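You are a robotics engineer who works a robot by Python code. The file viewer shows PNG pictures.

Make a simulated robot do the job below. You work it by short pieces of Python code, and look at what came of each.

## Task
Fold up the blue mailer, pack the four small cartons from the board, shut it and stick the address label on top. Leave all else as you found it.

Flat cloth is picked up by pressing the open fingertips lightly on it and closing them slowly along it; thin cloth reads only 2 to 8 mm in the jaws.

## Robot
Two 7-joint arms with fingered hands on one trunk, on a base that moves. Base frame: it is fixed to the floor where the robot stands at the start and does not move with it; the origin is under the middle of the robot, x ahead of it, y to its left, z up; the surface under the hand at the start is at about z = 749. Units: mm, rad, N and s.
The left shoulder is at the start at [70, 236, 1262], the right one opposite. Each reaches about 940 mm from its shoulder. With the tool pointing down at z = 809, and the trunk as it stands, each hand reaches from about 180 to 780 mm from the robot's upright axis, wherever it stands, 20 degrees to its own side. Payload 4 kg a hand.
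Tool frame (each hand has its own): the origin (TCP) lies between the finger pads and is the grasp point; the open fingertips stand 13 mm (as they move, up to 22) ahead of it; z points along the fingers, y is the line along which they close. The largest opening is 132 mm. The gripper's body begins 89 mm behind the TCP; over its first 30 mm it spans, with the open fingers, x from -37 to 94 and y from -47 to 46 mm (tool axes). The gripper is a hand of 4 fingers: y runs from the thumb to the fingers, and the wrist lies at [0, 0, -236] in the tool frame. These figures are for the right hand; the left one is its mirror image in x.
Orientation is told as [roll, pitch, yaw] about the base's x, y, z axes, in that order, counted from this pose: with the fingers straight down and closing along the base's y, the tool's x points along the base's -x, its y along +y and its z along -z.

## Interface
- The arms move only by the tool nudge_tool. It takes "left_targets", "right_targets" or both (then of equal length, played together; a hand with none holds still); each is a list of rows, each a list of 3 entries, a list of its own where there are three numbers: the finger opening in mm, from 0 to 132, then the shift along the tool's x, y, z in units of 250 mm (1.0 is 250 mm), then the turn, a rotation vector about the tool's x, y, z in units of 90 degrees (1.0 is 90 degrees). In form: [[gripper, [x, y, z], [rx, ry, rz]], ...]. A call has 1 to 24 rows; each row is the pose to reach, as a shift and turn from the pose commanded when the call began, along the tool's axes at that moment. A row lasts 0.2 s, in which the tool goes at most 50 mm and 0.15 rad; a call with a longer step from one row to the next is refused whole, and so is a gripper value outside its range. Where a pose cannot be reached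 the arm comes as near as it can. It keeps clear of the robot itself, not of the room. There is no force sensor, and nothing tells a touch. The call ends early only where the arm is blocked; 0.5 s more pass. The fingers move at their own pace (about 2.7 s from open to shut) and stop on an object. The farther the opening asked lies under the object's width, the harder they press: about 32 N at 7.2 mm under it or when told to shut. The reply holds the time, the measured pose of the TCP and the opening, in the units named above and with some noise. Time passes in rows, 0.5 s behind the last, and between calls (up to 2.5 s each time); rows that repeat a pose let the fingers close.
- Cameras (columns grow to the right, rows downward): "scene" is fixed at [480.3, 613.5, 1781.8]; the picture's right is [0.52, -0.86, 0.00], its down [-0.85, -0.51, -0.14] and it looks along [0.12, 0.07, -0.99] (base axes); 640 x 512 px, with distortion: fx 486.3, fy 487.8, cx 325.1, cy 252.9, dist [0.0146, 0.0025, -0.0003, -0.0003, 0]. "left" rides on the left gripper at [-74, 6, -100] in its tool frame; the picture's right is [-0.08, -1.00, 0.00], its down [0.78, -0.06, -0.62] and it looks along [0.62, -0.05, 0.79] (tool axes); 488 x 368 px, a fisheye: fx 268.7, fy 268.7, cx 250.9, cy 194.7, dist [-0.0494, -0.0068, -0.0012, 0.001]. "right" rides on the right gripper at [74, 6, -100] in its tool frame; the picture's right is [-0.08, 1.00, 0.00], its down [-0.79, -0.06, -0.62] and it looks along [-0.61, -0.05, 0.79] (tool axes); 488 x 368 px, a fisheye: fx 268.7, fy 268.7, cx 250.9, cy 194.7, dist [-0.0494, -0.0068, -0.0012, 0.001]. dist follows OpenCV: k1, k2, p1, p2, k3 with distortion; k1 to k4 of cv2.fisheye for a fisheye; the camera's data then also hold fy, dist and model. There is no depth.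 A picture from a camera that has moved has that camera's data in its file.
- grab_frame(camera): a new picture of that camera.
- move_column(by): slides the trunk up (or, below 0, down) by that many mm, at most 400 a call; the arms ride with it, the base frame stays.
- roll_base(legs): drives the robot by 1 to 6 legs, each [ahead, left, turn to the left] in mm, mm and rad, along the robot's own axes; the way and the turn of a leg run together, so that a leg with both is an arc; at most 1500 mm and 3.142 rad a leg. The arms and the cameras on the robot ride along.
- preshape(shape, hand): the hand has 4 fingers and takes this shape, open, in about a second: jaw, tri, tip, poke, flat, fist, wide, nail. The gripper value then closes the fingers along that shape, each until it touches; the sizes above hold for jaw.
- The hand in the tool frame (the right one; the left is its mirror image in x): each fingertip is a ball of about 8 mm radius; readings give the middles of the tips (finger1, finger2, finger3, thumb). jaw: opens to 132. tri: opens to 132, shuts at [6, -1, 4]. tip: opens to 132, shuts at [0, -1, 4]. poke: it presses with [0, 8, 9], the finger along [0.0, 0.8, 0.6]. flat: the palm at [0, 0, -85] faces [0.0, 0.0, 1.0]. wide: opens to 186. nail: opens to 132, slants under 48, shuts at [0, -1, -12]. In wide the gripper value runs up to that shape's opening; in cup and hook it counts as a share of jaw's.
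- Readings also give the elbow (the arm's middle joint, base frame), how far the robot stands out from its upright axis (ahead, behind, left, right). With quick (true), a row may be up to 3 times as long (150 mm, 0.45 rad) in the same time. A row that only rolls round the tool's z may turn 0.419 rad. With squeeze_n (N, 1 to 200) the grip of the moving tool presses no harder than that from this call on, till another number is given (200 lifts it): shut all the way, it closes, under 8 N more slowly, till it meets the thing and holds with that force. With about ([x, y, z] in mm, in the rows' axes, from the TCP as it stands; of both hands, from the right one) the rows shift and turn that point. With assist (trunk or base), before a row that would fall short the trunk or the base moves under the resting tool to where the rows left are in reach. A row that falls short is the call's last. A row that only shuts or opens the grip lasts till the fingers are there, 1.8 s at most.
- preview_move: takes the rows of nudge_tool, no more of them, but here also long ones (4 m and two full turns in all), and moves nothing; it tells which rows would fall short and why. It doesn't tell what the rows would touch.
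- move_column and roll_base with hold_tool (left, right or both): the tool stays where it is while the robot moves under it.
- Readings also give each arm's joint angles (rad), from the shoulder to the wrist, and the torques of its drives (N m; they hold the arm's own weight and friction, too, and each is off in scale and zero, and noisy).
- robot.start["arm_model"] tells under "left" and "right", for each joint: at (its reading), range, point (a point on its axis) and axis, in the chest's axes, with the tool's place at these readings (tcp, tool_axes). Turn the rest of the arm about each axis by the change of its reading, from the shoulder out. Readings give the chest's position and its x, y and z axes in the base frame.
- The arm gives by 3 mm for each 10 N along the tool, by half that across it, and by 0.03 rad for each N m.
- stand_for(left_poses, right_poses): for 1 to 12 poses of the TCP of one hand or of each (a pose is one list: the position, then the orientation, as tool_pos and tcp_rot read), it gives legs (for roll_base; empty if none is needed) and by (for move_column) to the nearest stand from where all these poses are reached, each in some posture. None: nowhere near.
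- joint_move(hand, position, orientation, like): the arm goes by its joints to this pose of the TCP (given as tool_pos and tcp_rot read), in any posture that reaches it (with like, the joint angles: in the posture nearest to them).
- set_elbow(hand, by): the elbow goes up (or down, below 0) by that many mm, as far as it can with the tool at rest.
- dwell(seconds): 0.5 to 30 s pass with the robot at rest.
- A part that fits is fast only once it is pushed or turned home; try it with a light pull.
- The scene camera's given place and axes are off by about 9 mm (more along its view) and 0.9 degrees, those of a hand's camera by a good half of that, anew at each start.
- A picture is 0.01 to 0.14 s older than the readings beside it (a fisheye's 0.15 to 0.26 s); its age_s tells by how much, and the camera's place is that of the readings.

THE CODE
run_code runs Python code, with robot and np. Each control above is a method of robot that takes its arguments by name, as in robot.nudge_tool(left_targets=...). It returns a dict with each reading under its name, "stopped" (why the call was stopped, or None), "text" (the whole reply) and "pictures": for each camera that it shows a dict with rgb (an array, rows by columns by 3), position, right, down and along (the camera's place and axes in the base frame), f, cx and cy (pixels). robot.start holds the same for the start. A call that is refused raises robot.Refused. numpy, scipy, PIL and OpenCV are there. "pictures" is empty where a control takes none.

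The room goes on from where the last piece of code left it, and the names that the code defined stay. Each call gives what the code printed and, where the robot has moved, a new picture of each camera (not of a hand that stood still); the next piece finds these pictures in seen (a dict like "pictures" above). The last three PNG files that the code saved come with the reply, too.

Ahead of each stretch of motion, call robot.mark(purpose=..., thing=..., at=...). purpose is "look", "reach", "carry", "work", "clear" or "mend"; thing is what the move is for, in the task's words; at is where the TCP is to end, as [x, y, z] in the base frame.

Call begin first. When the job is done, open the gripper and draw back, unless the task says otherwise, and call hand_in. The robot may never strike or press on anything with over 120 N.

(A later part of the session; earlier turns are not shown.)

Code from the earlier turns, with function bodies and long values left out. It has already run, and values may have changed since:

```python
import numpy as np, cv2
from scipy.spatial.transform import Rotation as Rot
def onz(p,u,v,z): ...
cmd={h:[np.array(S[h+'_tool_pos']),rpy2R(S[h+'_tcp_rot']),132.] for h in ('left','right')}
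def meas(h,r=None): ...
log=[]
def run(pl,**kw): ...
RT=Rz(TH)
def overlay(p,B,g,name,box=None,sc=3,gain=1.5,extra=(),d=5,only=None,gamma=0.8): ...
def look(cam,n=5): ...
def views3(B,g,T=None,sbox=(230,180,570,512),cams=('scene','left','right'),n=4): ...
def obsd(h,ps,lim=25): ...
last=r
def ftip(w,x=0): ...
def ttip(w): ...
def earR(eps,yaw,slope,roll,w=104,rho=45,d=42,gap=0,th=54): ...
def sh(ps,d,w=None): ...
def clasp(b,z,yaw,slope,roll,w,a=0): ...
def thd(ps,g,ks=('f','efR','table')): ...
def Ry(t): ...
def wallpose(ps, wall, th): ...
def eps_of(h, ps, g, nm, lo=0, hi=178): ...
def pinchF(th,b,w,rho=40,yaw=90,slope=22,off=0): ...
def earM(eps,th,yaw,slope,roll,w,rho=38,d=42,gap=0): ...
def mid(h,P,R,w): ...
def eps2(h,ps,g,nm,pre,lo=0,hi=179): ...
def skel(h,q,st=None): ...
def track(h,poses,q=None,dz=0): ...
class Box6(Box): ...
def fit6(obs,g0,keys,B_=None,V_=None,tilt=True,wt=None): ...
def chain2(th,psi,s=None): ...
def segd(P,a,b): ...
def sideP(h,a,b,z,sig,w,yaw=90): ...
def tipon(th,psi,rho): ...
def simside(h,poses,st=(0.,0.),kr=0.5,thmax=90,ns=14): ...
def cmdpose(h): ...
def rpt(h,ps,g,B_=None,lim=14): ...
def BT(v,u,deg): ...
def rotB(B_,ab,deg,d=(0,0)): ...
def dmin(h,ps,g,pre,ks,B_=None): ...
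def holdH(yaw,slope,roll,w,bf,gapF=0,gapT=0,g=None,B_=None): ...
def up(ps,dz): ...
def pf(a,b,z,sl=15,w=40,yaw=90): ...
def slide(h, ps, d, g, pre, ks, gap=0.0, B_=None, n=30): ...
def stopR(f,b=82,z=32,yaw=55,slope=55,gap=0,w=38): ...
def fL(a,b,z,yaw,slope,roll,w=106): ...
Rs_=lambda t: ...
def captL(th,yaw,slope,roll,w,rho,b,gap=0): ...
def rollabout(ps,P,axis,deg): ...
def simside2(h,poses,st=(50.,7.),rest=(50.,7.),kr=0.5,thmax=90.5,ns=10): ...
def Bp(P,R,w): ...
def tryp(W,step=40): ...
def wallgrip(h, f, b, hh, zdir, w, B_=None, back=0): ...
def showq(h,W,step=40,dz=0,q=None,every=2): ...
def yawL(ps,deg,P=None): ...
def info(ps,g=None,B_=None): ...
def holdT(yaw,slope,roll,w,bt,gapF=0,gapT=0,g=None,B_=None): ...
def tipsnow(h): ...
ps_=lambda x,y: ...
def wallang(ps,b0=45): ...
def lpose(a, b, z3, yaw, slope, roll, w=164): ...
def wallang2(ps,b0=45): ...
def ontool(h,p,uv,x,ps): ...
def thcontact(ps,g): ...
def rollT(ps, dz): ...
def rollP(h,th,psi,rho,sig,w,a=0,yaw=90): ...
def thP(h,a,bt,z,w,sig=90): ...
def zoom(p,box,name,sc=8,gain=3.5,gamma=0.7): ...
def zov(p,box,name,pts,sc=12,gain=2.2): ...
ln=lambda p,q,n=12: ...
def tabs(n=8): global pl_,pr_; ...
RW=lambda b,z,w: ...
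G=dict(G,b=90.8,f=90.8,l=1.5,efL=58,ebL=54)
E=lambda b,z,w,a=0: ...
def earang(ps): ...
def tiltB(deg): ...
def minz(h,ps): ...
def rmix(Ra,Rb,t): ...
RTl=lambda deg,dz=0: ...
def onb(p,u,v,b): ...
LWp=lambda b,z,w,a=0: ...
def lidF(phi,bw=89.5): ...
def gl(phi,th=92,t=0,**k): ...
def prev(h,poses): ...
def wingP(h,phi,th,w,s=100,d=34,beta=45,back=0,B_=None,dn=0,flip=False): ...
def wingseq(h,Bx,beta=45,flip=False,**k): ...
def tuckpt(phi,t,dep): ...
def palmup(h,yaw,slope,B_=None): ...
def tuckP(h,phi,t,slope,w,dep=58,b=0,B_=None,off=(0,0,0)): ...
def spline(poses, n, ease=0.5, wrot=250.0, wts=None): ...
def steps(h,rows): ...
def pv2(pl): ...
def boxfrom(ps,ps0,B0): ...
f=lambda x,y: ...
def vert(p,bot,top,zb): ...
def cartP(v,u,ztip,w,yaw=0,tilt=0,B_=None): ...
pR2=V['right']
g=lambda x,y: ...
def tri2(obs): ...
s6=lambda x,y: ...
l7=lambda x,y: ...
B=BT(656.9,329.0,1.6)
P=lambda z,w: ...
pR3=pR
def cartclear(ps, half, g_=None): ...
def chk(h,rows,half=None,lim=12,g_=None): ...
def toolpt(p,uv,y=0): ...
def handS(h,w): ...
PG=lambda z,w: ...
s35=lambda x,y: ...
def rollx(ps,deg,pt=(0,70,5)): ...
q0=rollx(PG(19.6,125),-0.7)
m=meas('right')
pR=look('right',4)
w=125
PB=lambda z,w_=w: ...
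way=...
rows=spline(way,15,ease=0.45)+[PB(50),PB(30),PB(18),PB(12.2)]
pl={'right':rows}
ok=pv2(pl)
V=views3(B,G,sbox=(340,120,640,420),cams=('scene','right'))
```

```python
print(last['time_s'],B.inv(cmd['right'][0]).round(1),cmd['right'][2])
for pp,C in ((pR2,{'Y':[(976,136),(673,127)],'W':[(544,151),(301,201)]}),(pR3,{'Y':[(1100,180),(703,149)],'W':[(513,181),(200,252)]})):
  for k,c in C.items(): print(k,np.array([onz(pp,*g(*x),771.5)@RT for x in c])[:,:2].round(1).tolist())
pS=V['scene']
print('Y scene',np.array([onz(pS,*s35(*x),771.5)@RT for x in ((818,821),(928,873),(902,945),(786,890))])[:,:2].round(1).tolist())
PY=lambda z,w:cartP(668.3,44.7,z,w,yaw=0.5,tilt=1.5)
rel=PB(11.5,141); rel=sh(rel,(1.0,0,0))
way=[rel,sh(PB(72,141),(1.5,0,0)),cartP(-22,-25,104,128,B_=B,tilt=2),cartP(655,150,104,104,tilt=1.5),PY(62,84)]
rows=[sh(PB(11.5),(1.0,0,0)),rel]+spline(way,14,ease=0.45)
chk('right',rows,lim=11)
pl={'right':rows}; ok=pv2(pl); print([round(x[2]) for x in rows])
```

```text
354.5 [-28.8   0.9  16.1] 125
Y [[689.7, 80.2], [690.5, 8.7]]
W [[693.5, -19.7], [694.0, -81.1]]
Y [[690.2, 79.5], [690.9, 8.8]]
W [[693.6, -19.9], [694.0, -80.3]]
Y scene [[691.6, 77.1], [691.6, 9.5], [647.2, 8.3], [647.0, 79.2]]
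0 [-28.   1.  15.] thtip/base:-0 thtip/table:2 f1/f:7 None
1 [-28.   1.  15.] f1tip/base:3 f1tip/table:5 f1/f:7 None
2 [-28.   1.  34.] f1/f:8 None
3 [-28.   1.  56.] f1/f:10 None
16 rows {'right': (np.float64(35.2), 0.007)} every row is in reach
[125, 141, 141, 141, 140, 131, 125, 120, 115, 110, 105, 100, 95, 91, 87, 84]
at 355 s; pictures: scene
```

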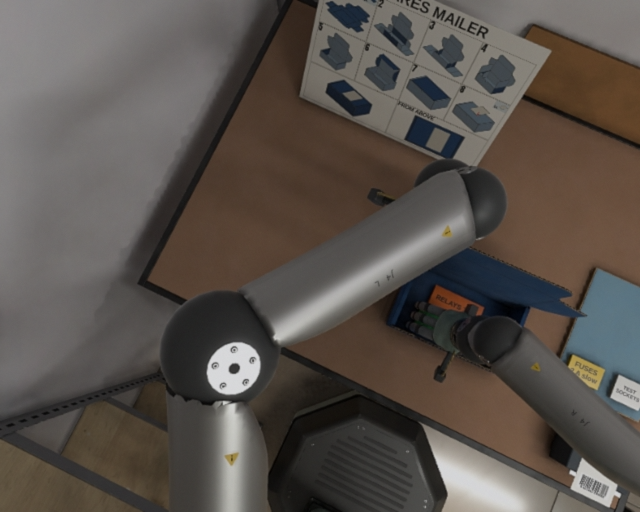

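```python
def fixw(h,rows):
    out=[]; wp=cmd[h][2]; wend=rows[-1][2]
    for p,R,w in rows:
        if abs(w-wp)<3.2 and abs(w-wend)>1e-6: w=wp
        elif abs(w-wend)<3.2: w=wend
        out.append((p,R,float(w))); wp=w
    return out
rows=fixw('right',rows); print([round(x[2]) for x in rows])
pl={'right':rows}; assert pv2(pl)
robot.mark(purpose='reach',thing='yellow carton (FUSES 2 A slow)',at=[float(x) for x in PY(19,84)[0]])
r=run(pl,squeeze_n=15)
V=views3(B,G,sbox=(340,120,640,420),cams=('scene','right'))
```

```text
[125, 141, 141, 141, 141, 131, 125, 120, 115, 110, 105, 100, 95, 91, 84, 84]
16 rows {'right': (np.float64(35.2), 0.007)} every row is in reach
t 360.1 stopped None
  >> right joints allow a turn about the tool's z of: [2.269, -4.189]
  left pos [686.3 541.6 998. ] err [ 1.9 -2.9 -1.3] rot err [-0.003 -0.001 -0.003] w 32.8 elbow [ 412.  670. 1375.] q [ 1.95  0.48 -2.16  1.34 -1.18  0.47 -0.73]
  right pos [662.6 105.6 817.5] err [ 1.3 -0.2  1.7] rot err [-0.001 -0.004 -0.   ] w 83.4 elbow [ 495.  -98. 1256.] q [ 1.56  0.57 -2.02  1.51 -1.09 -0.    0.95]
at 360 s; pictures: scene, right, a.png, b.png
```

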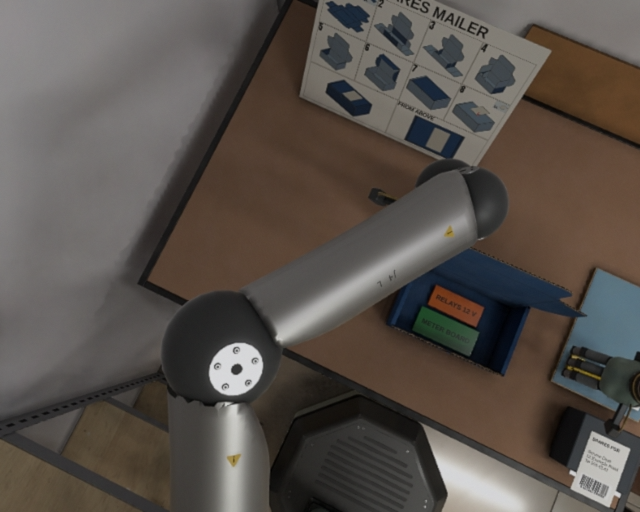

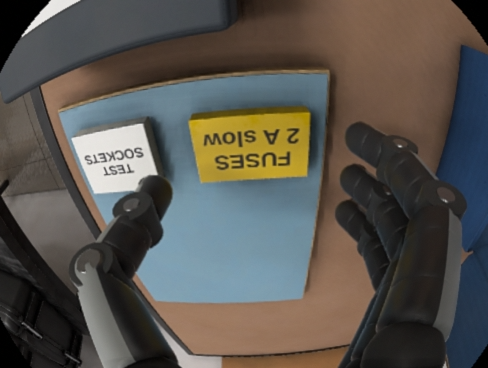

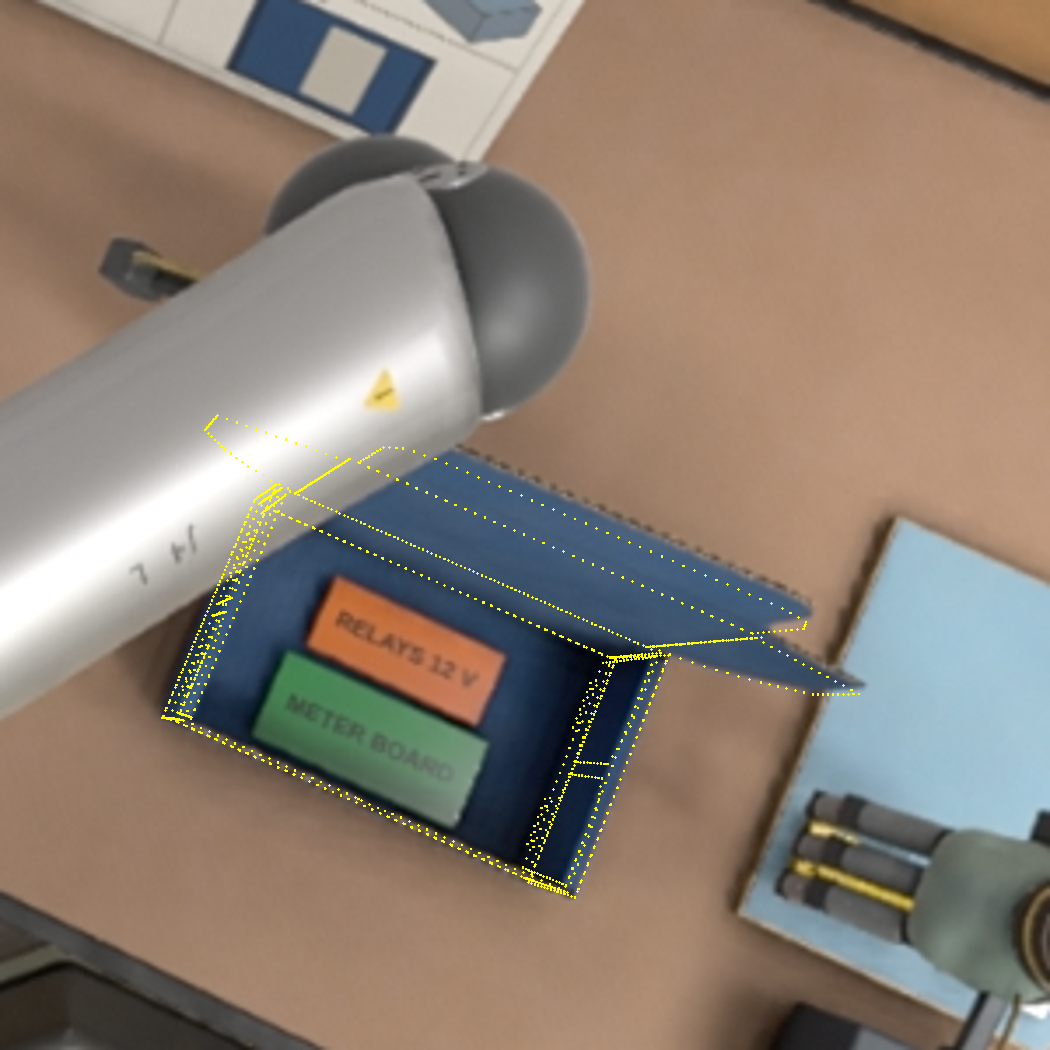

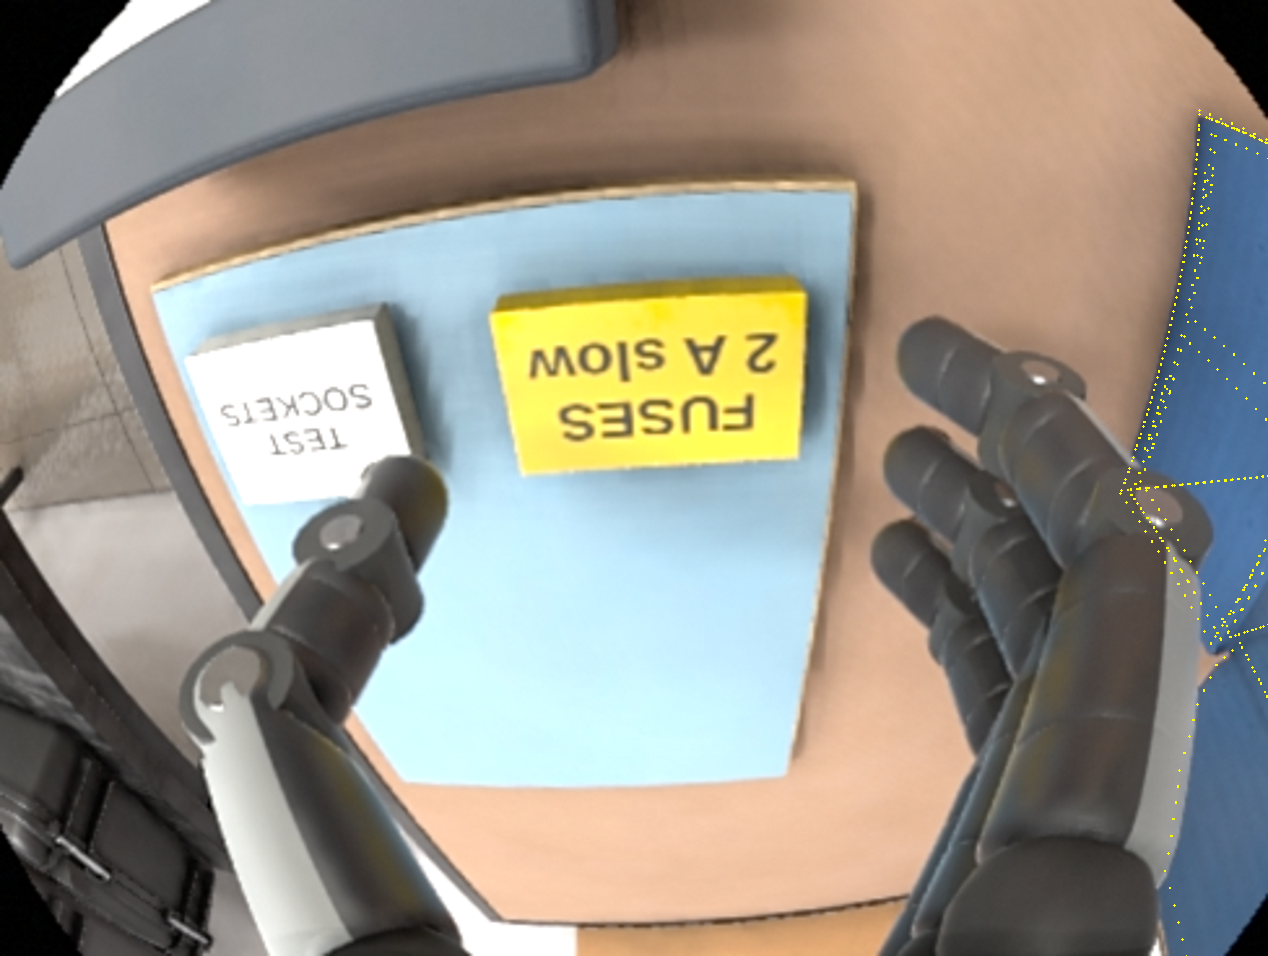

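```python
pp=V['right']
XY=np.array([onz(pp,*g(*x),771.5)@RT for x in ((806,292),(799,457),(523,475),(490,311))]); print('Y',XY[:,:2].round(1).tolist(),XY.mean(0).round(1))
XW=np.array([onz(pp,*g(*x),771.5)@RT for x in ((371,319),(187,356),(246,505))]); print('W',XW[:,:2].round(1).tolist())
print('green in box',np.array([B.inv(onz(V['scene'],*s35(*x),749.3+14)) for x in ((287,650),(490,742),(457,827),(253,737))]).round(1).tolist())
c=XY.mean(0); assert abs(c[0]-668.3)<3 and abs(c[1]-44.5)<3
PY=lambda z,w:cartP(c[0]-0.7,c[1],z,w,yaw=0.5,tilt=1.5)
rows=[PY(44,84),PY(30,84),PY(22.5,84),PY(19.5,84),PY(19.5,64),PY(19.5,64)]
print([obsd('right',x,lim=30) for x in rows[2:4]])
r=run({'right':rows},squeeze_n=15)
m=meas('right'); print((np.array([m[0]+m[1]@np.array(x) for x in last['right_fingertips']])@RT).round(1))
robot.mark(purpose='carry',thing='yellow carton into the mailer',at=[float(x) for x in cartP(22,-8,24,64,B_=B)[0]])
r=run({'right':[PY(25,64),PY(37,64),PY(56,64)]})
pR=look('right',4); overlay(pR,B,None,'c.png',sc=2.6,gain=1.1); print(last['right_fingertips'])
```

```text
Y [[650.5, 78.5], [696.2, 79.2], [697.0, 7.7], [650.4, 7.6]] [673.5  43.3 771.5]
W [[648.3, -21.7], [648.5, -81.4], [700.6, -82.7]]
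green in box [[-6.0, 65.8, 14.0], [-7.1, -64.9, 14.0], [-61.0, -65.2, 14.0], [-61.8, 64.6, 14.0]]
Traceback (most recent call last):
  File "code305", line 5, in <module>
    c=XY.mean(0); assert abs(c[0]-668.3)<3 and abs(c[1]-44.5)<3
                         ^^^^^^^^^^^^^^^^^^^^^^^^^^^^^^^^^^^^^^
AssertionError
at 360 s; pictures: none, as the robot has not moved
```

```python
print((pp['position']@RT).round(1))
PY=lambda z,w,v=671:cartP(v,43.8,z,w,yaw=0.5,tilt=1.5)
rows=[PY(44,84),PY(30,84),PY(22.5,84),PY(19.5,84)]
print([obsd('right',x,lim=30) for x in rows[2:4]])
r=run({'right':rows},squeeze_n=15)
m=meas('right'); print((np.array([m[0]+m[1]@np.array(x) for x in last['right_fingertips']])@RT).round(1))
pR4=look('right',4); overlay(pR4,B,None,'c.png',sc=2.6,gain=1.1)
```

```text
[591.5  45.9 914.8]
['f1tip/board:-8', 'cam/disp:28 th/board:-8']
t 361.2 stopped None
  >> right joints allow a turn about the tool's z of: [2.269, -4.189]
  left pos [686.  541.7 998.3] err [ 1.6 -2.8 -1. ] rot err [-0.003 -0.002 -0.003] w 32.8 elbow [ 412.  670. 1375.] q [ 1.95  0.48 -2.16  1.34 -1.18  0.47 -0.73]
  right pos [662.9 105.1 775.3] err [-1.2 -0.   2. ] rot err [-0.003 -0.004 -0.   ] w 83.4 elbow [ 494.  -86. 1230.] q [ 1.48  0.54 -2.04  1.42 -1.03 -0.02  0.9 ]
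[[646.4  93.6 770. ]
 [669.5  93.2 770.7]
 [692.4  95.3 770.7]
 [670.6  -7.2 771.8]]
at 361 s; pictures: scene, right, c.png
```

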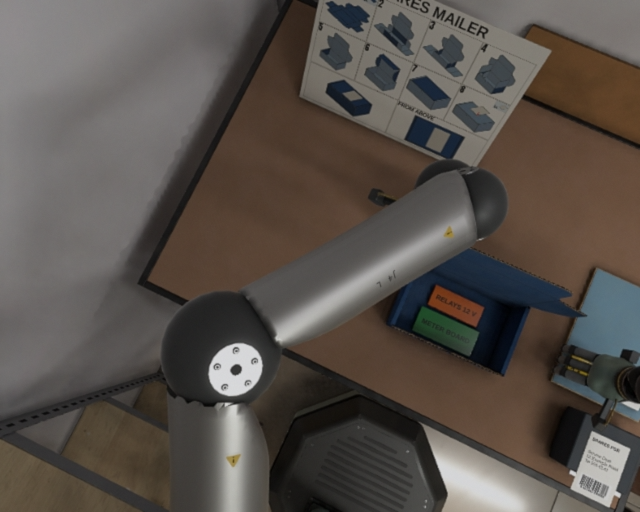

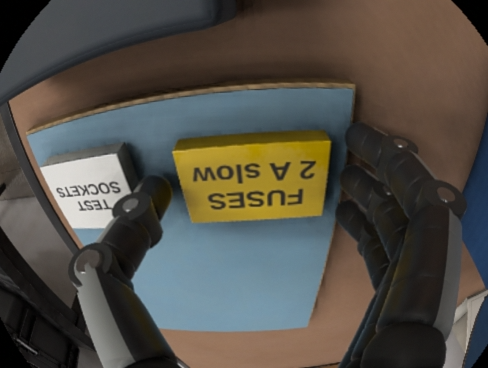

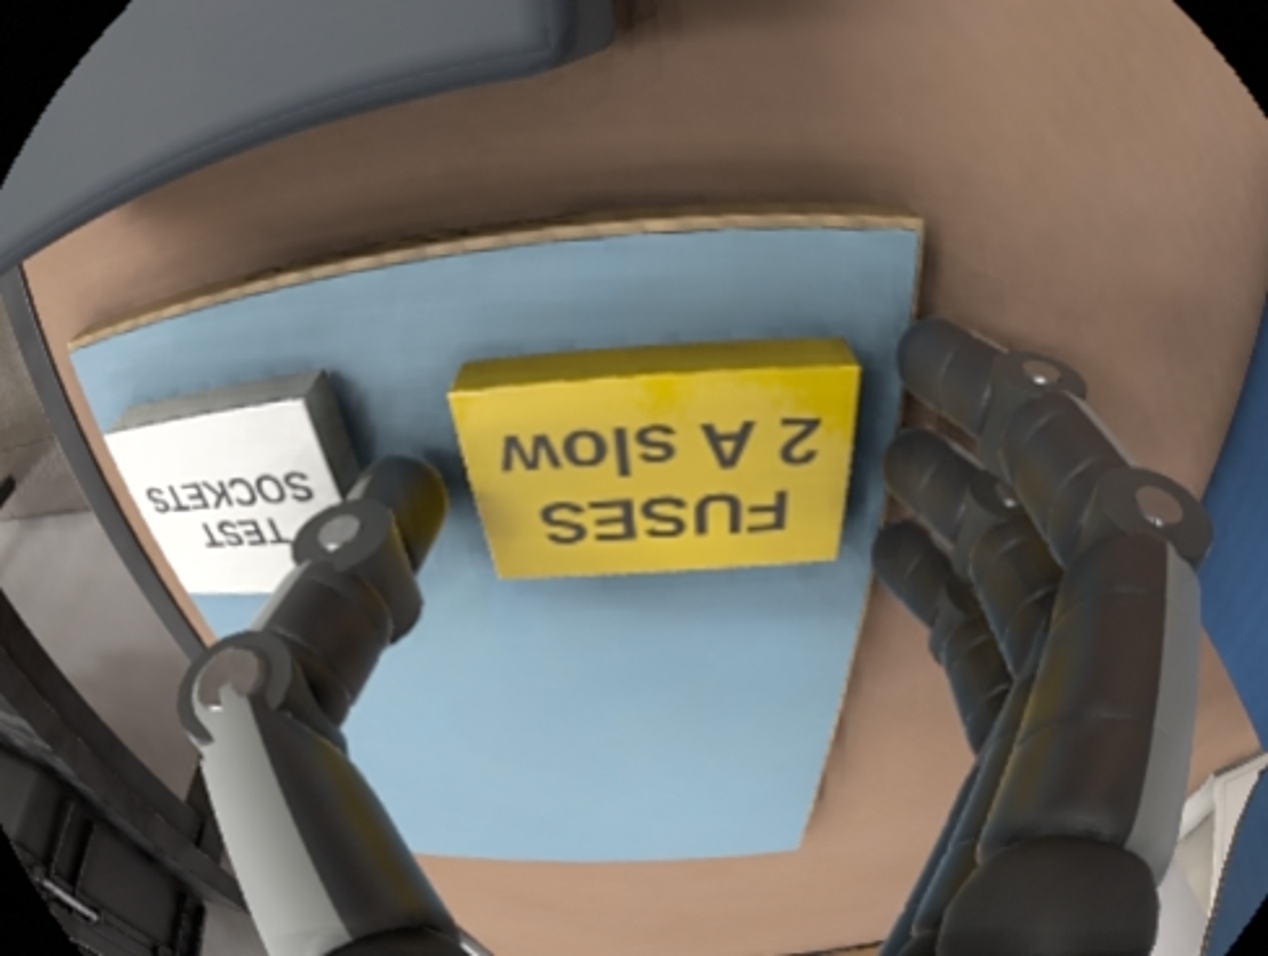

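```python
print(last['right_joint torques'],log[-2]['right_joint torques'])
r=run({'right':[PY(18.5,78),PY(18.5,64),PY(18.5,64)]},squeeze_n=15)
m=meas('right'); print((np.array([m[0]+m[1]@np.array(x) for x in last['right_fingertips']])@RT).round(1),last['right_joint torques'])
robot.mark(purpose='carry',thing='yellow carton into the mailer',at=[float(x) for x in cartP(22,-8,24,64,B_=B)[0]])
r=run({'right':[PY(25,64),PY(37,64),PY(56,64)]})
pR=look('right',4); overlay(pR,B,None,'c.png',sc=2.6,gain=1.1); print(last['right_fingertips'])
```

```text
[17.5, 0.84, 5.15, 0.56, 0.1, 0.12, 0.3] [18.92, -0.34, 6.42, 0.26, 0.19, -0.03, 0.22]
t 362.3 stopped None
  >> right joints allow a turn about the tool's z of: [2.269, -4.189]
  left pos [685.3 543.2 998.1] err [ 0.9 -1.3 -1.2] rot err [-0.003 -0.001 -0.003] w 32.8 elbow [ 412.  670. 1375.] q [ 1.95  0.48 -2.16  1.34 -1.18  0.47 -0.73]
  right pos [664.4 107.6 775.6] err [0.3 2.5 3.3] rot err [-0.01  -0.001  0.001] w 66.0 elbow [ 498.  -85. 1228.] q [ 1.48  0.53 -2.04  1.41 -1.03 -0.02  0.9 ]
[[648.5  90.2 770. ]
 [670.5  91.4 769.8]
 [693.9  90.4 771.6]
 [672.3   7.4 772.3]] [16.66, 2.24, 4.33, -0.5, -0.18, -0.4, 0.29]
t 363.4 stopped None
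  >> right joints allow a turn about the tool's z of: [2.269, -4.189]
  left pos [685.7 542.7 998.3] err [ 1.3 -1.8 -1. ] rot err [-0.003 -0.001 -0.003] w 32.8 elbow [ 412.  670. 1375.] q [ 1.95  0.48 -2.16  1.34 -1.18  0.47 -0.73]
  right pos [664.1 105.3 810. ] err [0.  0.2 0.2] rot err [-0.004 -0.001 -0.002] w 65.6 elbow [ 490.  -96. 1247.] q [ 1.54  0.57 -2.    1.49 -1.09 -0.01  0.93]
[[23.5, 42.4, 4.2], [-0.3, 43.0, 4.4], [-22.6, 41.9, 4.9], [-0.3, -41.0, 4.0]]
at 363 s; pictures: scene, right, c.png
```

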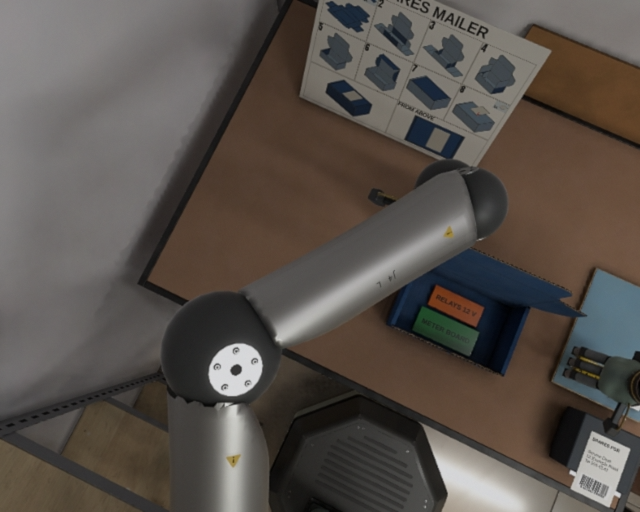

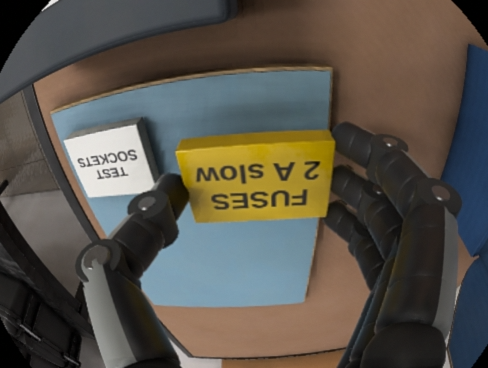

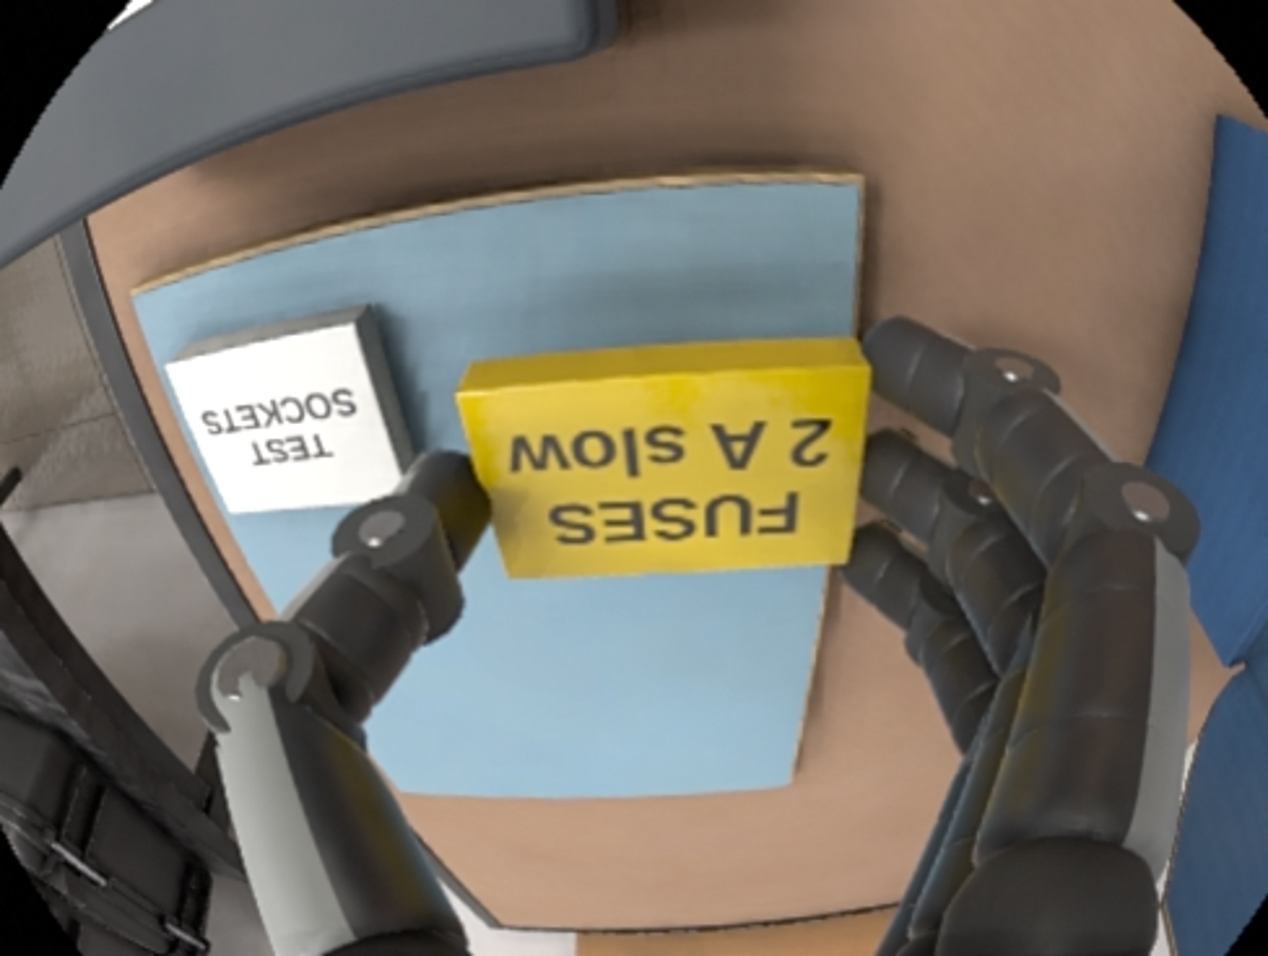

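```python
w=64
PB=lambda z,w_=w:cartP(21.5,-7,z,w_,B_=B,tilt=4)
way=[tuple(cmd['right']),cartP(664,110,104,w,tilt=1.5),cartP(660,205,116,w,yaw=1,tilt=2.5),cartP(10,-35,108,w,B_=B,tilt=3.5),PB(70)]
rows=spline(way,12,ease=0.45)+[PB(48),PB(32),PB(24)]
G.update(b=89,l=0)
chk('right',rows,(24,36),lim=11)
pl={'right':rows}; assert pv2(pl)
r=run(pl)
print(((meas('right')[0]-cmd['right'][0])@B.R).round(1))
pR=look('right',4); overlay(pR,B,G,'c.png',sc=2.6,gain=1.3)
```

```text
10 [ 16. -14.  92.] blk/l:7 blk/t:8 ('l', 30.0)
11 [21. -6. 75.] blk/l:2 blk/t:8 ('b', 24.7)
12 [21. -6. 53.] blk/l:2 ('b', 24.3)
13 [21. -6. 37.] blk/l:2 ('b', 24.0)
14 [21. -6. 29.] blk/l:2 ('b', 23.9)
15 rows {'right': (np.float64(33.6), 0.008)} every row is in reach
t 366.7 stopped None
  >> right joints allow a turn about the tool's z of: [2.967, -4.538]
  left pos [685.5 543.7 998.2] err [ 1.1 -0.8 -1.1] rot err [-0.003 -0.003 -0.003] w 32.8 elbow [ 411.  672. 1374.] q [ 1.96  0.48 -2.16  1.34 -1.18  0.48 -0.73]
  right pos [646.9 385.2 779.6] err [0.6 1.7 1.8] rot err [-0.     0.002 -0.001] w 65.6 elbow [ 489.  154. 1205.] q [ 1.41 -0.16 -2.    0.92 -1.11  0.05  1.13]
[0.8 1.7 1.8]
at 367 s; pictures: scene, right, c.png
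```

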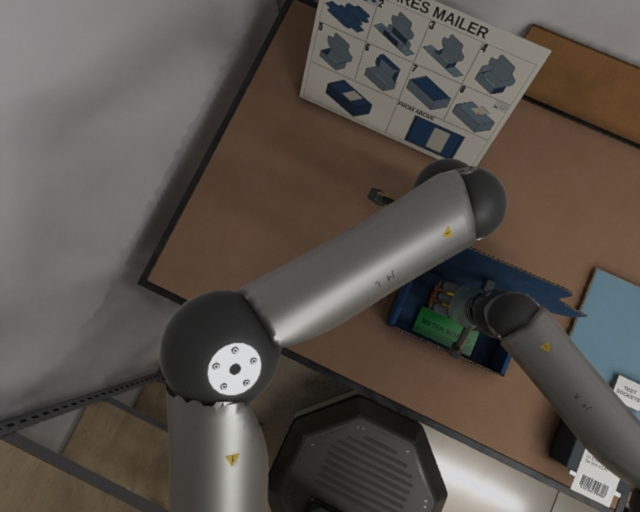

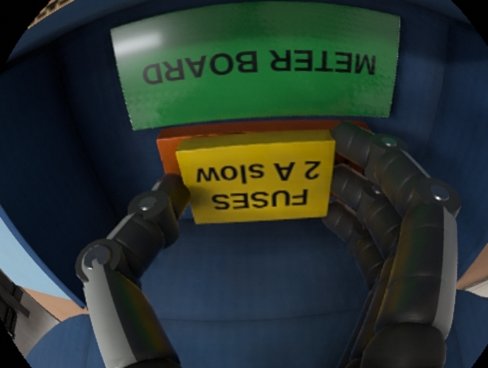

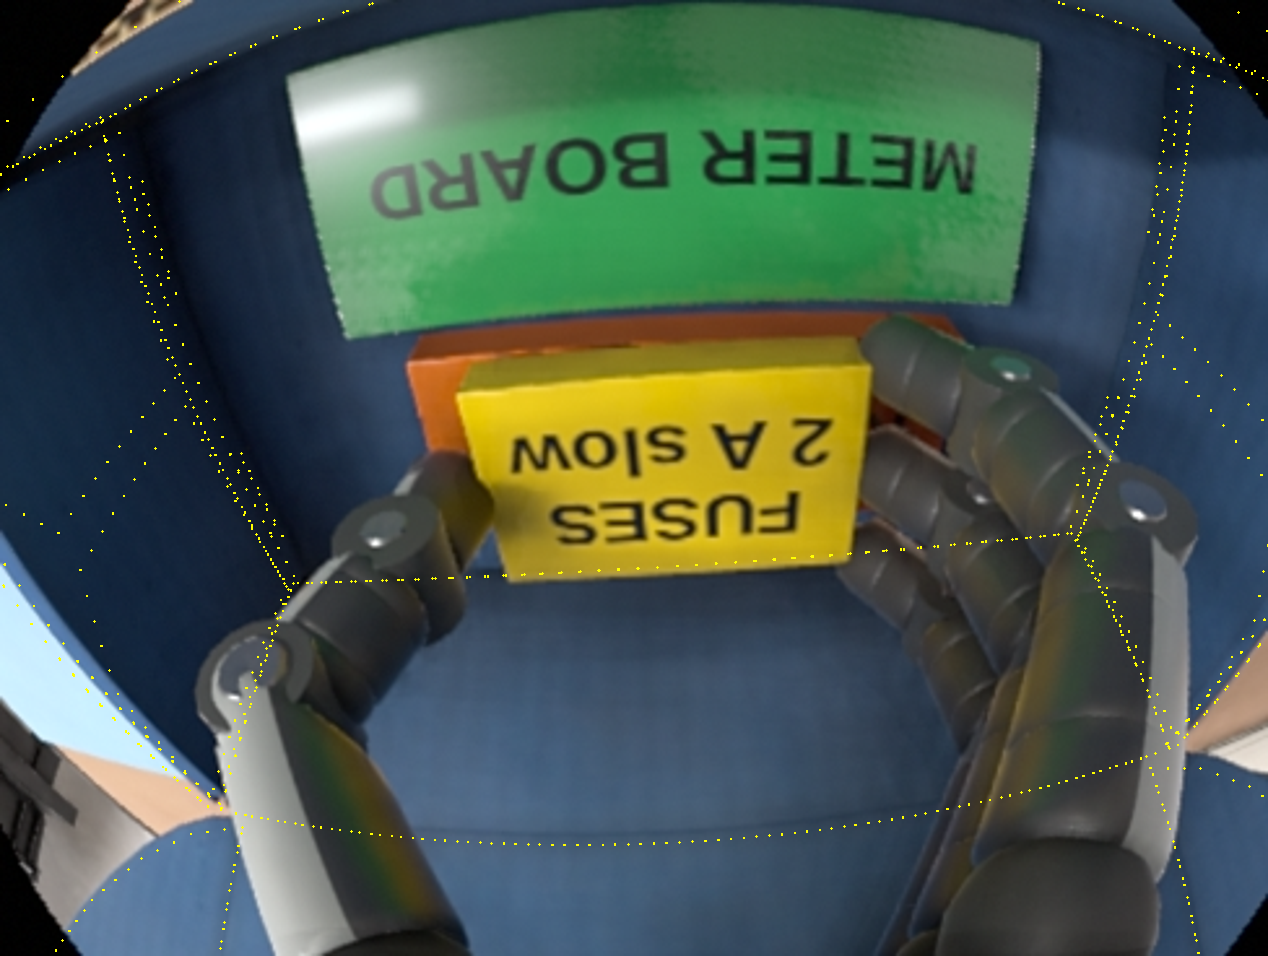

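```python
R0_=tuple(cmd['right']); rel=(R0_[0],R0_[1],80)
PW=lambda z,w:cartP(671.5,-50.6,z,w,yaw=0.5,tilt=1.5)
way=[rel,cartP(20,-7,68,80,B_=B,tilt=4),cartP(6,-35,102,80,B_=B,tilt=3.5),cartP(660,160,106,76,tilt=2),cartP(669,5,92,76,tilt=1.5),PW(56,76)]
rows=[rel]+spline(way,16,ease=0.45)+[PW(38,76),PW(26,76),PW(21,76)]
rows=fixw('right',rows)
chk('right',rows,lim=11)
pl={'right':rows}; assert pv2(pl)
robot.mark(purpose='reach',thing='white carton (TEST SOCKETS)',at=[float(x) for x in PW(21,76)[0]])
r=run(pl,squeeze_n=15)
m=meas('right'); print((np.array([m[0]+m[1]@np.array(x) for x in last['right_fingertips']])@RT).round(1),last['right_joint torques'])
V=views3(B,G,sbox=(340,120,640,420),cams=('scene','right'))
```

```text
0 [21. -6. 29.] blk/l:2 None
1 [21. -6. 48.] blk/l:2 None
2 [20. -6. 68.] blk/l:3 None
3 [ 14. -14.  92.] blk/l:9 blk/t:10 None
17 [   4. -379.   43.] f1tip/obs:3 None
18 [   4. -379.   31.] f1tip/obs:-8 None
19 [   4. -379.   26.] f1/obs:-8 None
20 rows {'right': (np.float64(36.1), 0.01)} every row is in reach
t 372.1 stopped None
  >> right joints allow a turn about the tool's z of: [2.443, -3.84]
  left pos [685.9 541.5 998.3] err [ 1.5 -3.  -1. ] rot err [-0.001 -0.    -0.002] w 32.8 elbow [ 411.  673. 1375.] q [ 1.95  0.48 -2.16  1.34 -1.17  0.48 -0.73]
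  right pos [671.4  12.  776. ] err [-1.7  0.8  1.2] rot err [0.002 0.004 0.005] w 75.5 elbow [ 469. -142. 1234.] q [ 1.49  0.71 -2.05  1.4  -1.    0.02  0.71]
[[646.3  -2.9 770.9]
 [668.8  -3.8 770.3]
 [691.8  -2.4 770.8]
 [670.1 -97.1 771.3]] [17.34, 0.69, 5.42, 0.4, 0.25, 0.03, 0.29]
at 372 s; pictures: scene, right, a.png, b.png
```

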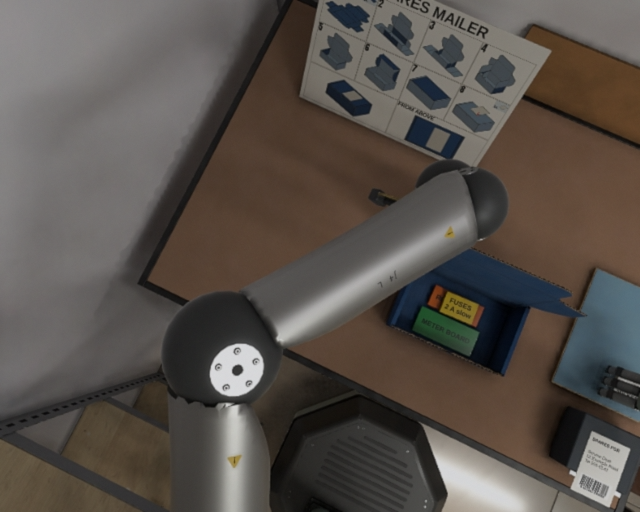

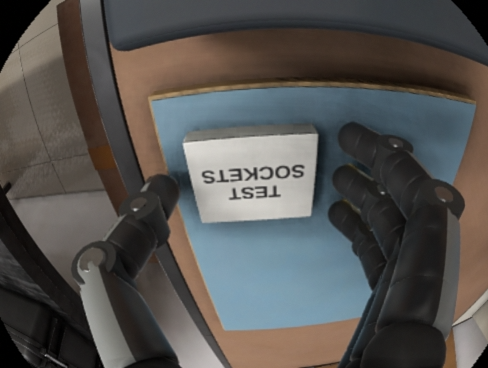

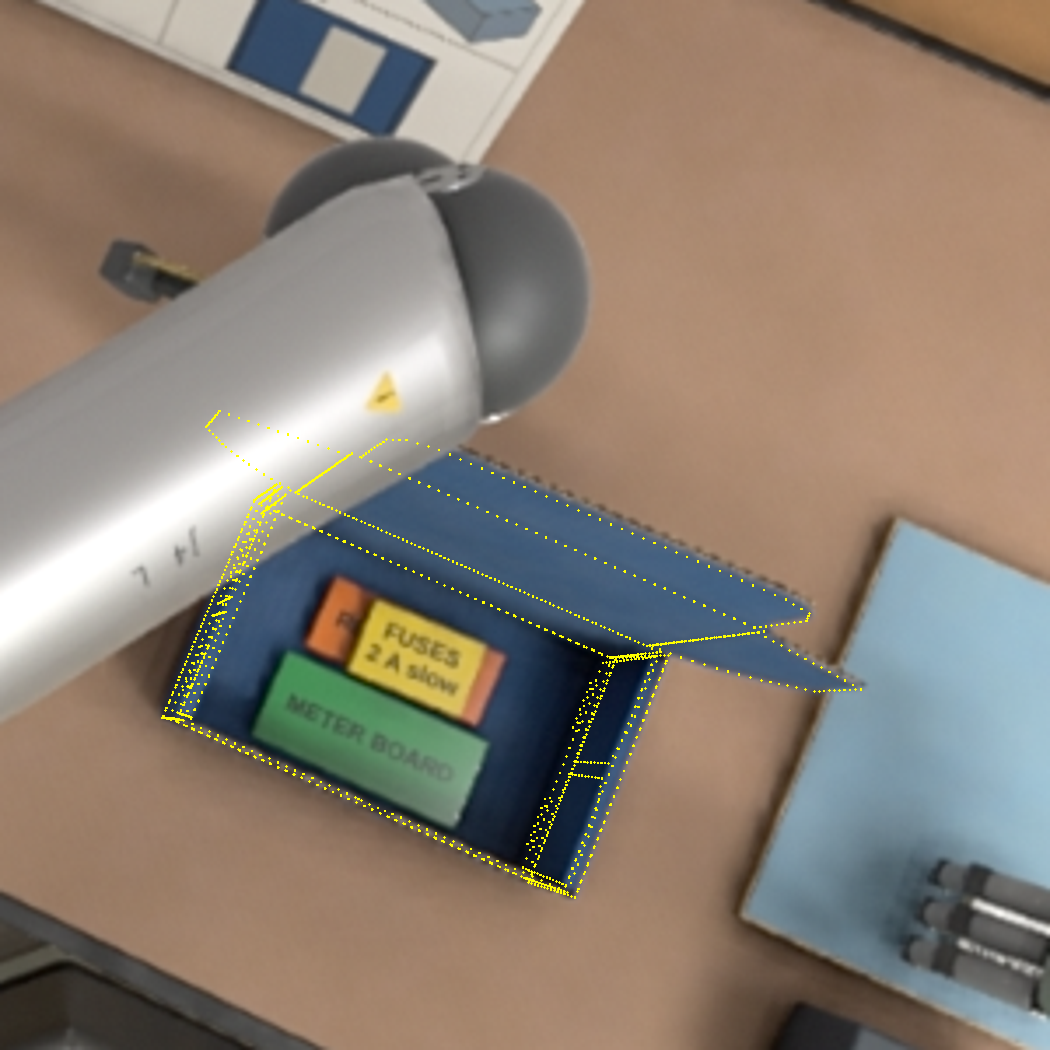

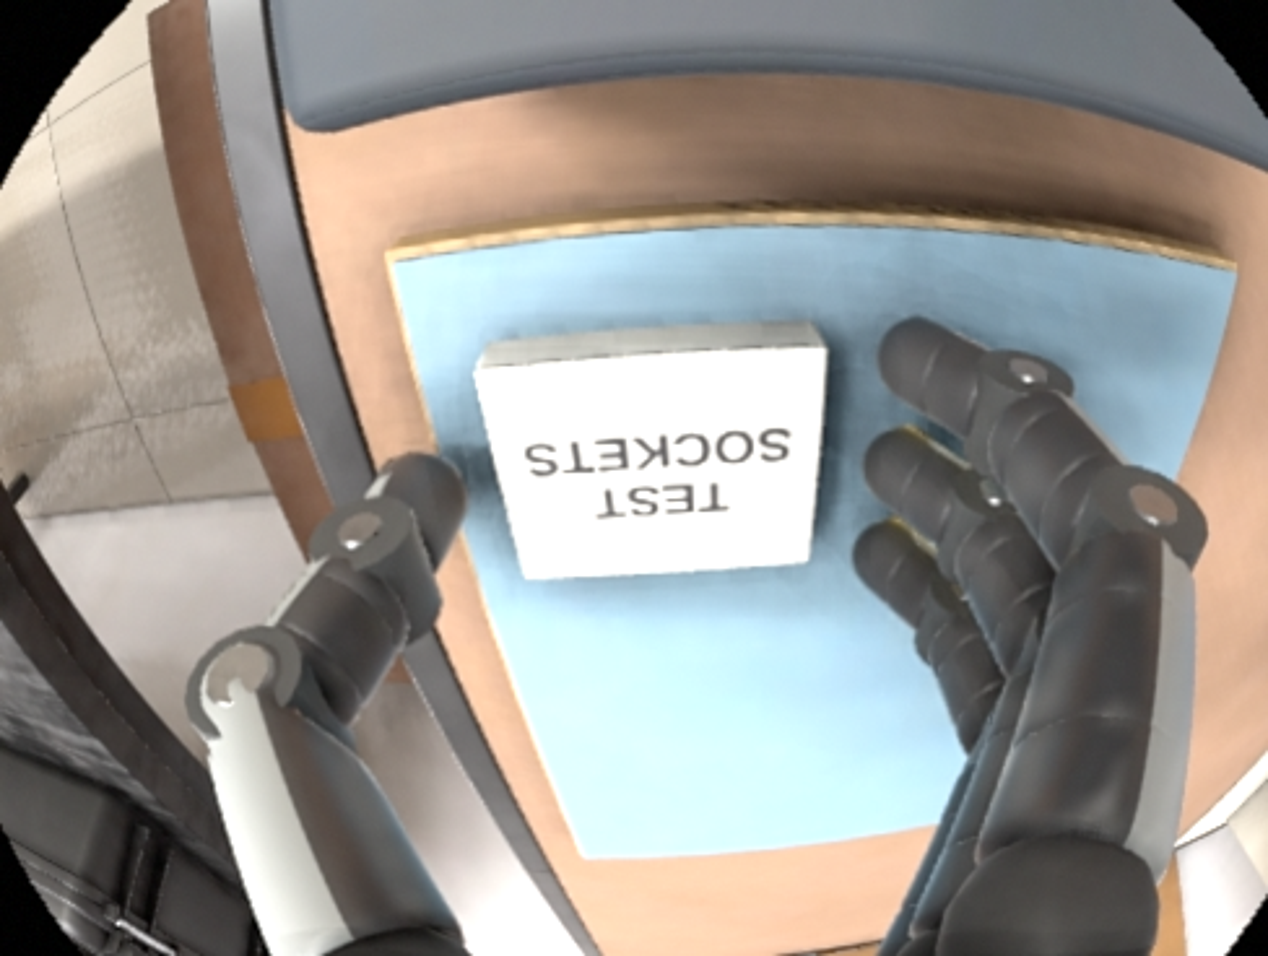

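```python
w=54
r=run({'right':[PW(20.3,70),PW(20.3,w),PW(20.3,w)]},squeeze_n=15)
PB=lambda z,w_=w:cartP(-29.5,12,z,w_,B_=B,tilt=1.5)
robot.mark(purpose='carry',thing='white carton into the mailer',at=[float(x) for x in PB(24)[0]])
r=run({'right':[PW(26,w),PW(38,w),PW(58,w)]})
ft=np.array(last['right_fingertips']); print(ft, ft[1,1]-ft[3,1]-16)
pR=look('right',3); overlay(pR,B,None,'c.png',sc=2,gain=1.1)
```

```text
t 373.6 stopped None
  >> right joints allow a turn about the tool's z of: [2.443, -3.84]
  left pos [685.9 541.5 998.2] err [ 1.5 -3.  -1.1] rot err [-0.001 -0.    -0.002] w 32.8 elbow [ 411.  670. 1376.] q [ 1.95  0.48 -2.16  1.34 -1.17  0.48 -0.73]
  right pos [672.5   9.8 775.8] err [-0.6 -1.4  1.7] rot err [-0.002  0.003  0.002] w 56.0 elbow [ 469. -142. 1234.] q [ 1.49  0.71 -2.05  1.39 -1.    0.02  0.71]
t 374.7 stopped None
  >> right joints allow a turn about the tool's z of: [2.443, -3.84]
  left pos [685.9 541.7 998.4] err [ 1.5 -2.8 -0.9] rot err [-0.001 -0.    -0.002] w 32.8 elbow [ 411.  670. 1376.] q [ 1.95  0.48 -2.16  1.34 -1.17  0.48 -0.73]
  right pos [672.1  12.3 811.8] err [-1.   1.1 -0. ] rot err [ 0.     0.    -0.001] w 55.5 elbow [ 463. -154. 1254.] q [ 1.55  0.75 -2.02  1.47 -1.07  0.02  0.73]
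[[ 23.3  36.7   5.7]
 [ -0.7  36.6   4.6]
 [-23.3  36.4   5.4]
 [  0.  -36.3   4. ]] 56.900000000000006
at 375 s; pictures: scene, right, c.png
```

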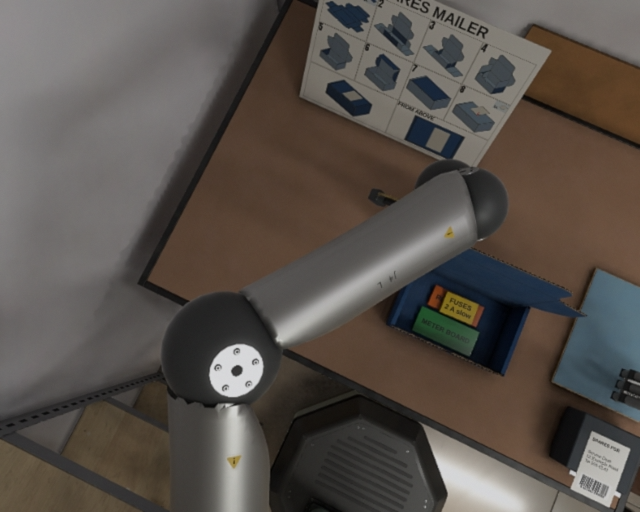

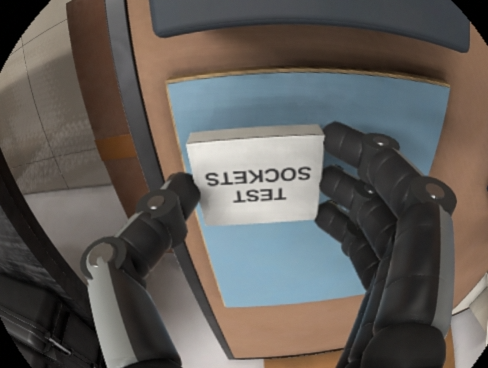

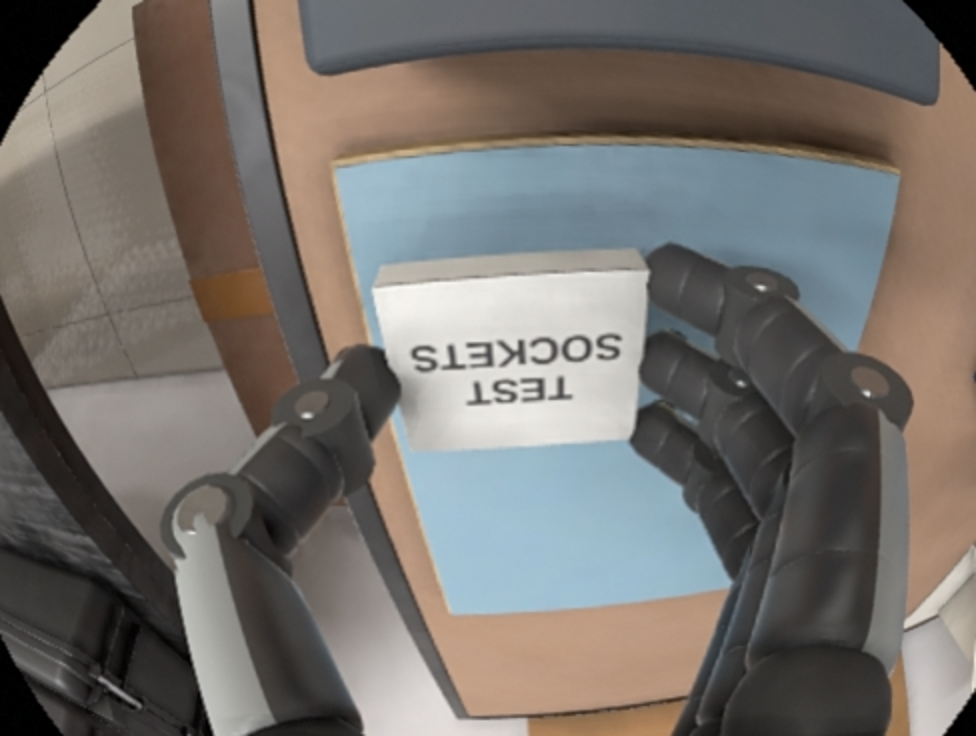

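```python
way=[tuple(cmd['right']),cartP(668,20,100,w,tilt=1.5),cartP(650,190,116,w,yaw=1,tilt=1.5),cartP(-26,-16,108,w,B_=B,tilt=1.5),PB(70)]
rows=spline(way,14,ease=0.45)+[PB(48),PB(32),PB(24.3)]
chk('right',rows,(26,31),lim=10)
pl={'right':rows}; assert pv2(pl)
r=run(pl)
print(((meas('right')[0]-cmd['right'][0])@B.R).round(1),last['right_joint torques'])
V=views3(B,G,sbox=(340,120,640,420))
```

```text
13 [-30.  13.  75.] f1/f:9 ('f', 14.8)
14 [-30.  13.  53.] f1/f:8 ('f', 14.6)
15 [-30.  13.  37.] f1/f:6 ('f', 14.5)
16 [-30.  13.  29.] f1/f:6 ('f', 14.4)
17 rows {'right': (np.float64(38.0), 0.004)} every row is in reach
t 378.8 stopped None
  >> right joints allow a turn about the tool's z of: [2.094, -4.712]
  left pos [686.3 543.  998.9] err [ 1.9 -1.5 -0.4] rot err [-0.003 -0.    -0.004] w 32.8 elbow [ 410.  672. 1373.] q [ 1.95  0.48 -2.15  1.34 -1.18  0.48 -0.73]
  right pos [593.5 397.1 777.9] err [-0.1  0.8 -0.2] rot err [ 0.001 -0.005  0.001] w 55.5 elbow [ 496.  148. 1212.] q [ 1.43 -0.15 -2.    1.09 -1.12  0.03  1.27]
[ 0.   0.8 -0.2] [16.96, -0.1, 5.13, 0.73, -0.03, -0.05, 0.29]
at 379 s; pictures: scene, right, a.png, b.png, c.png
```

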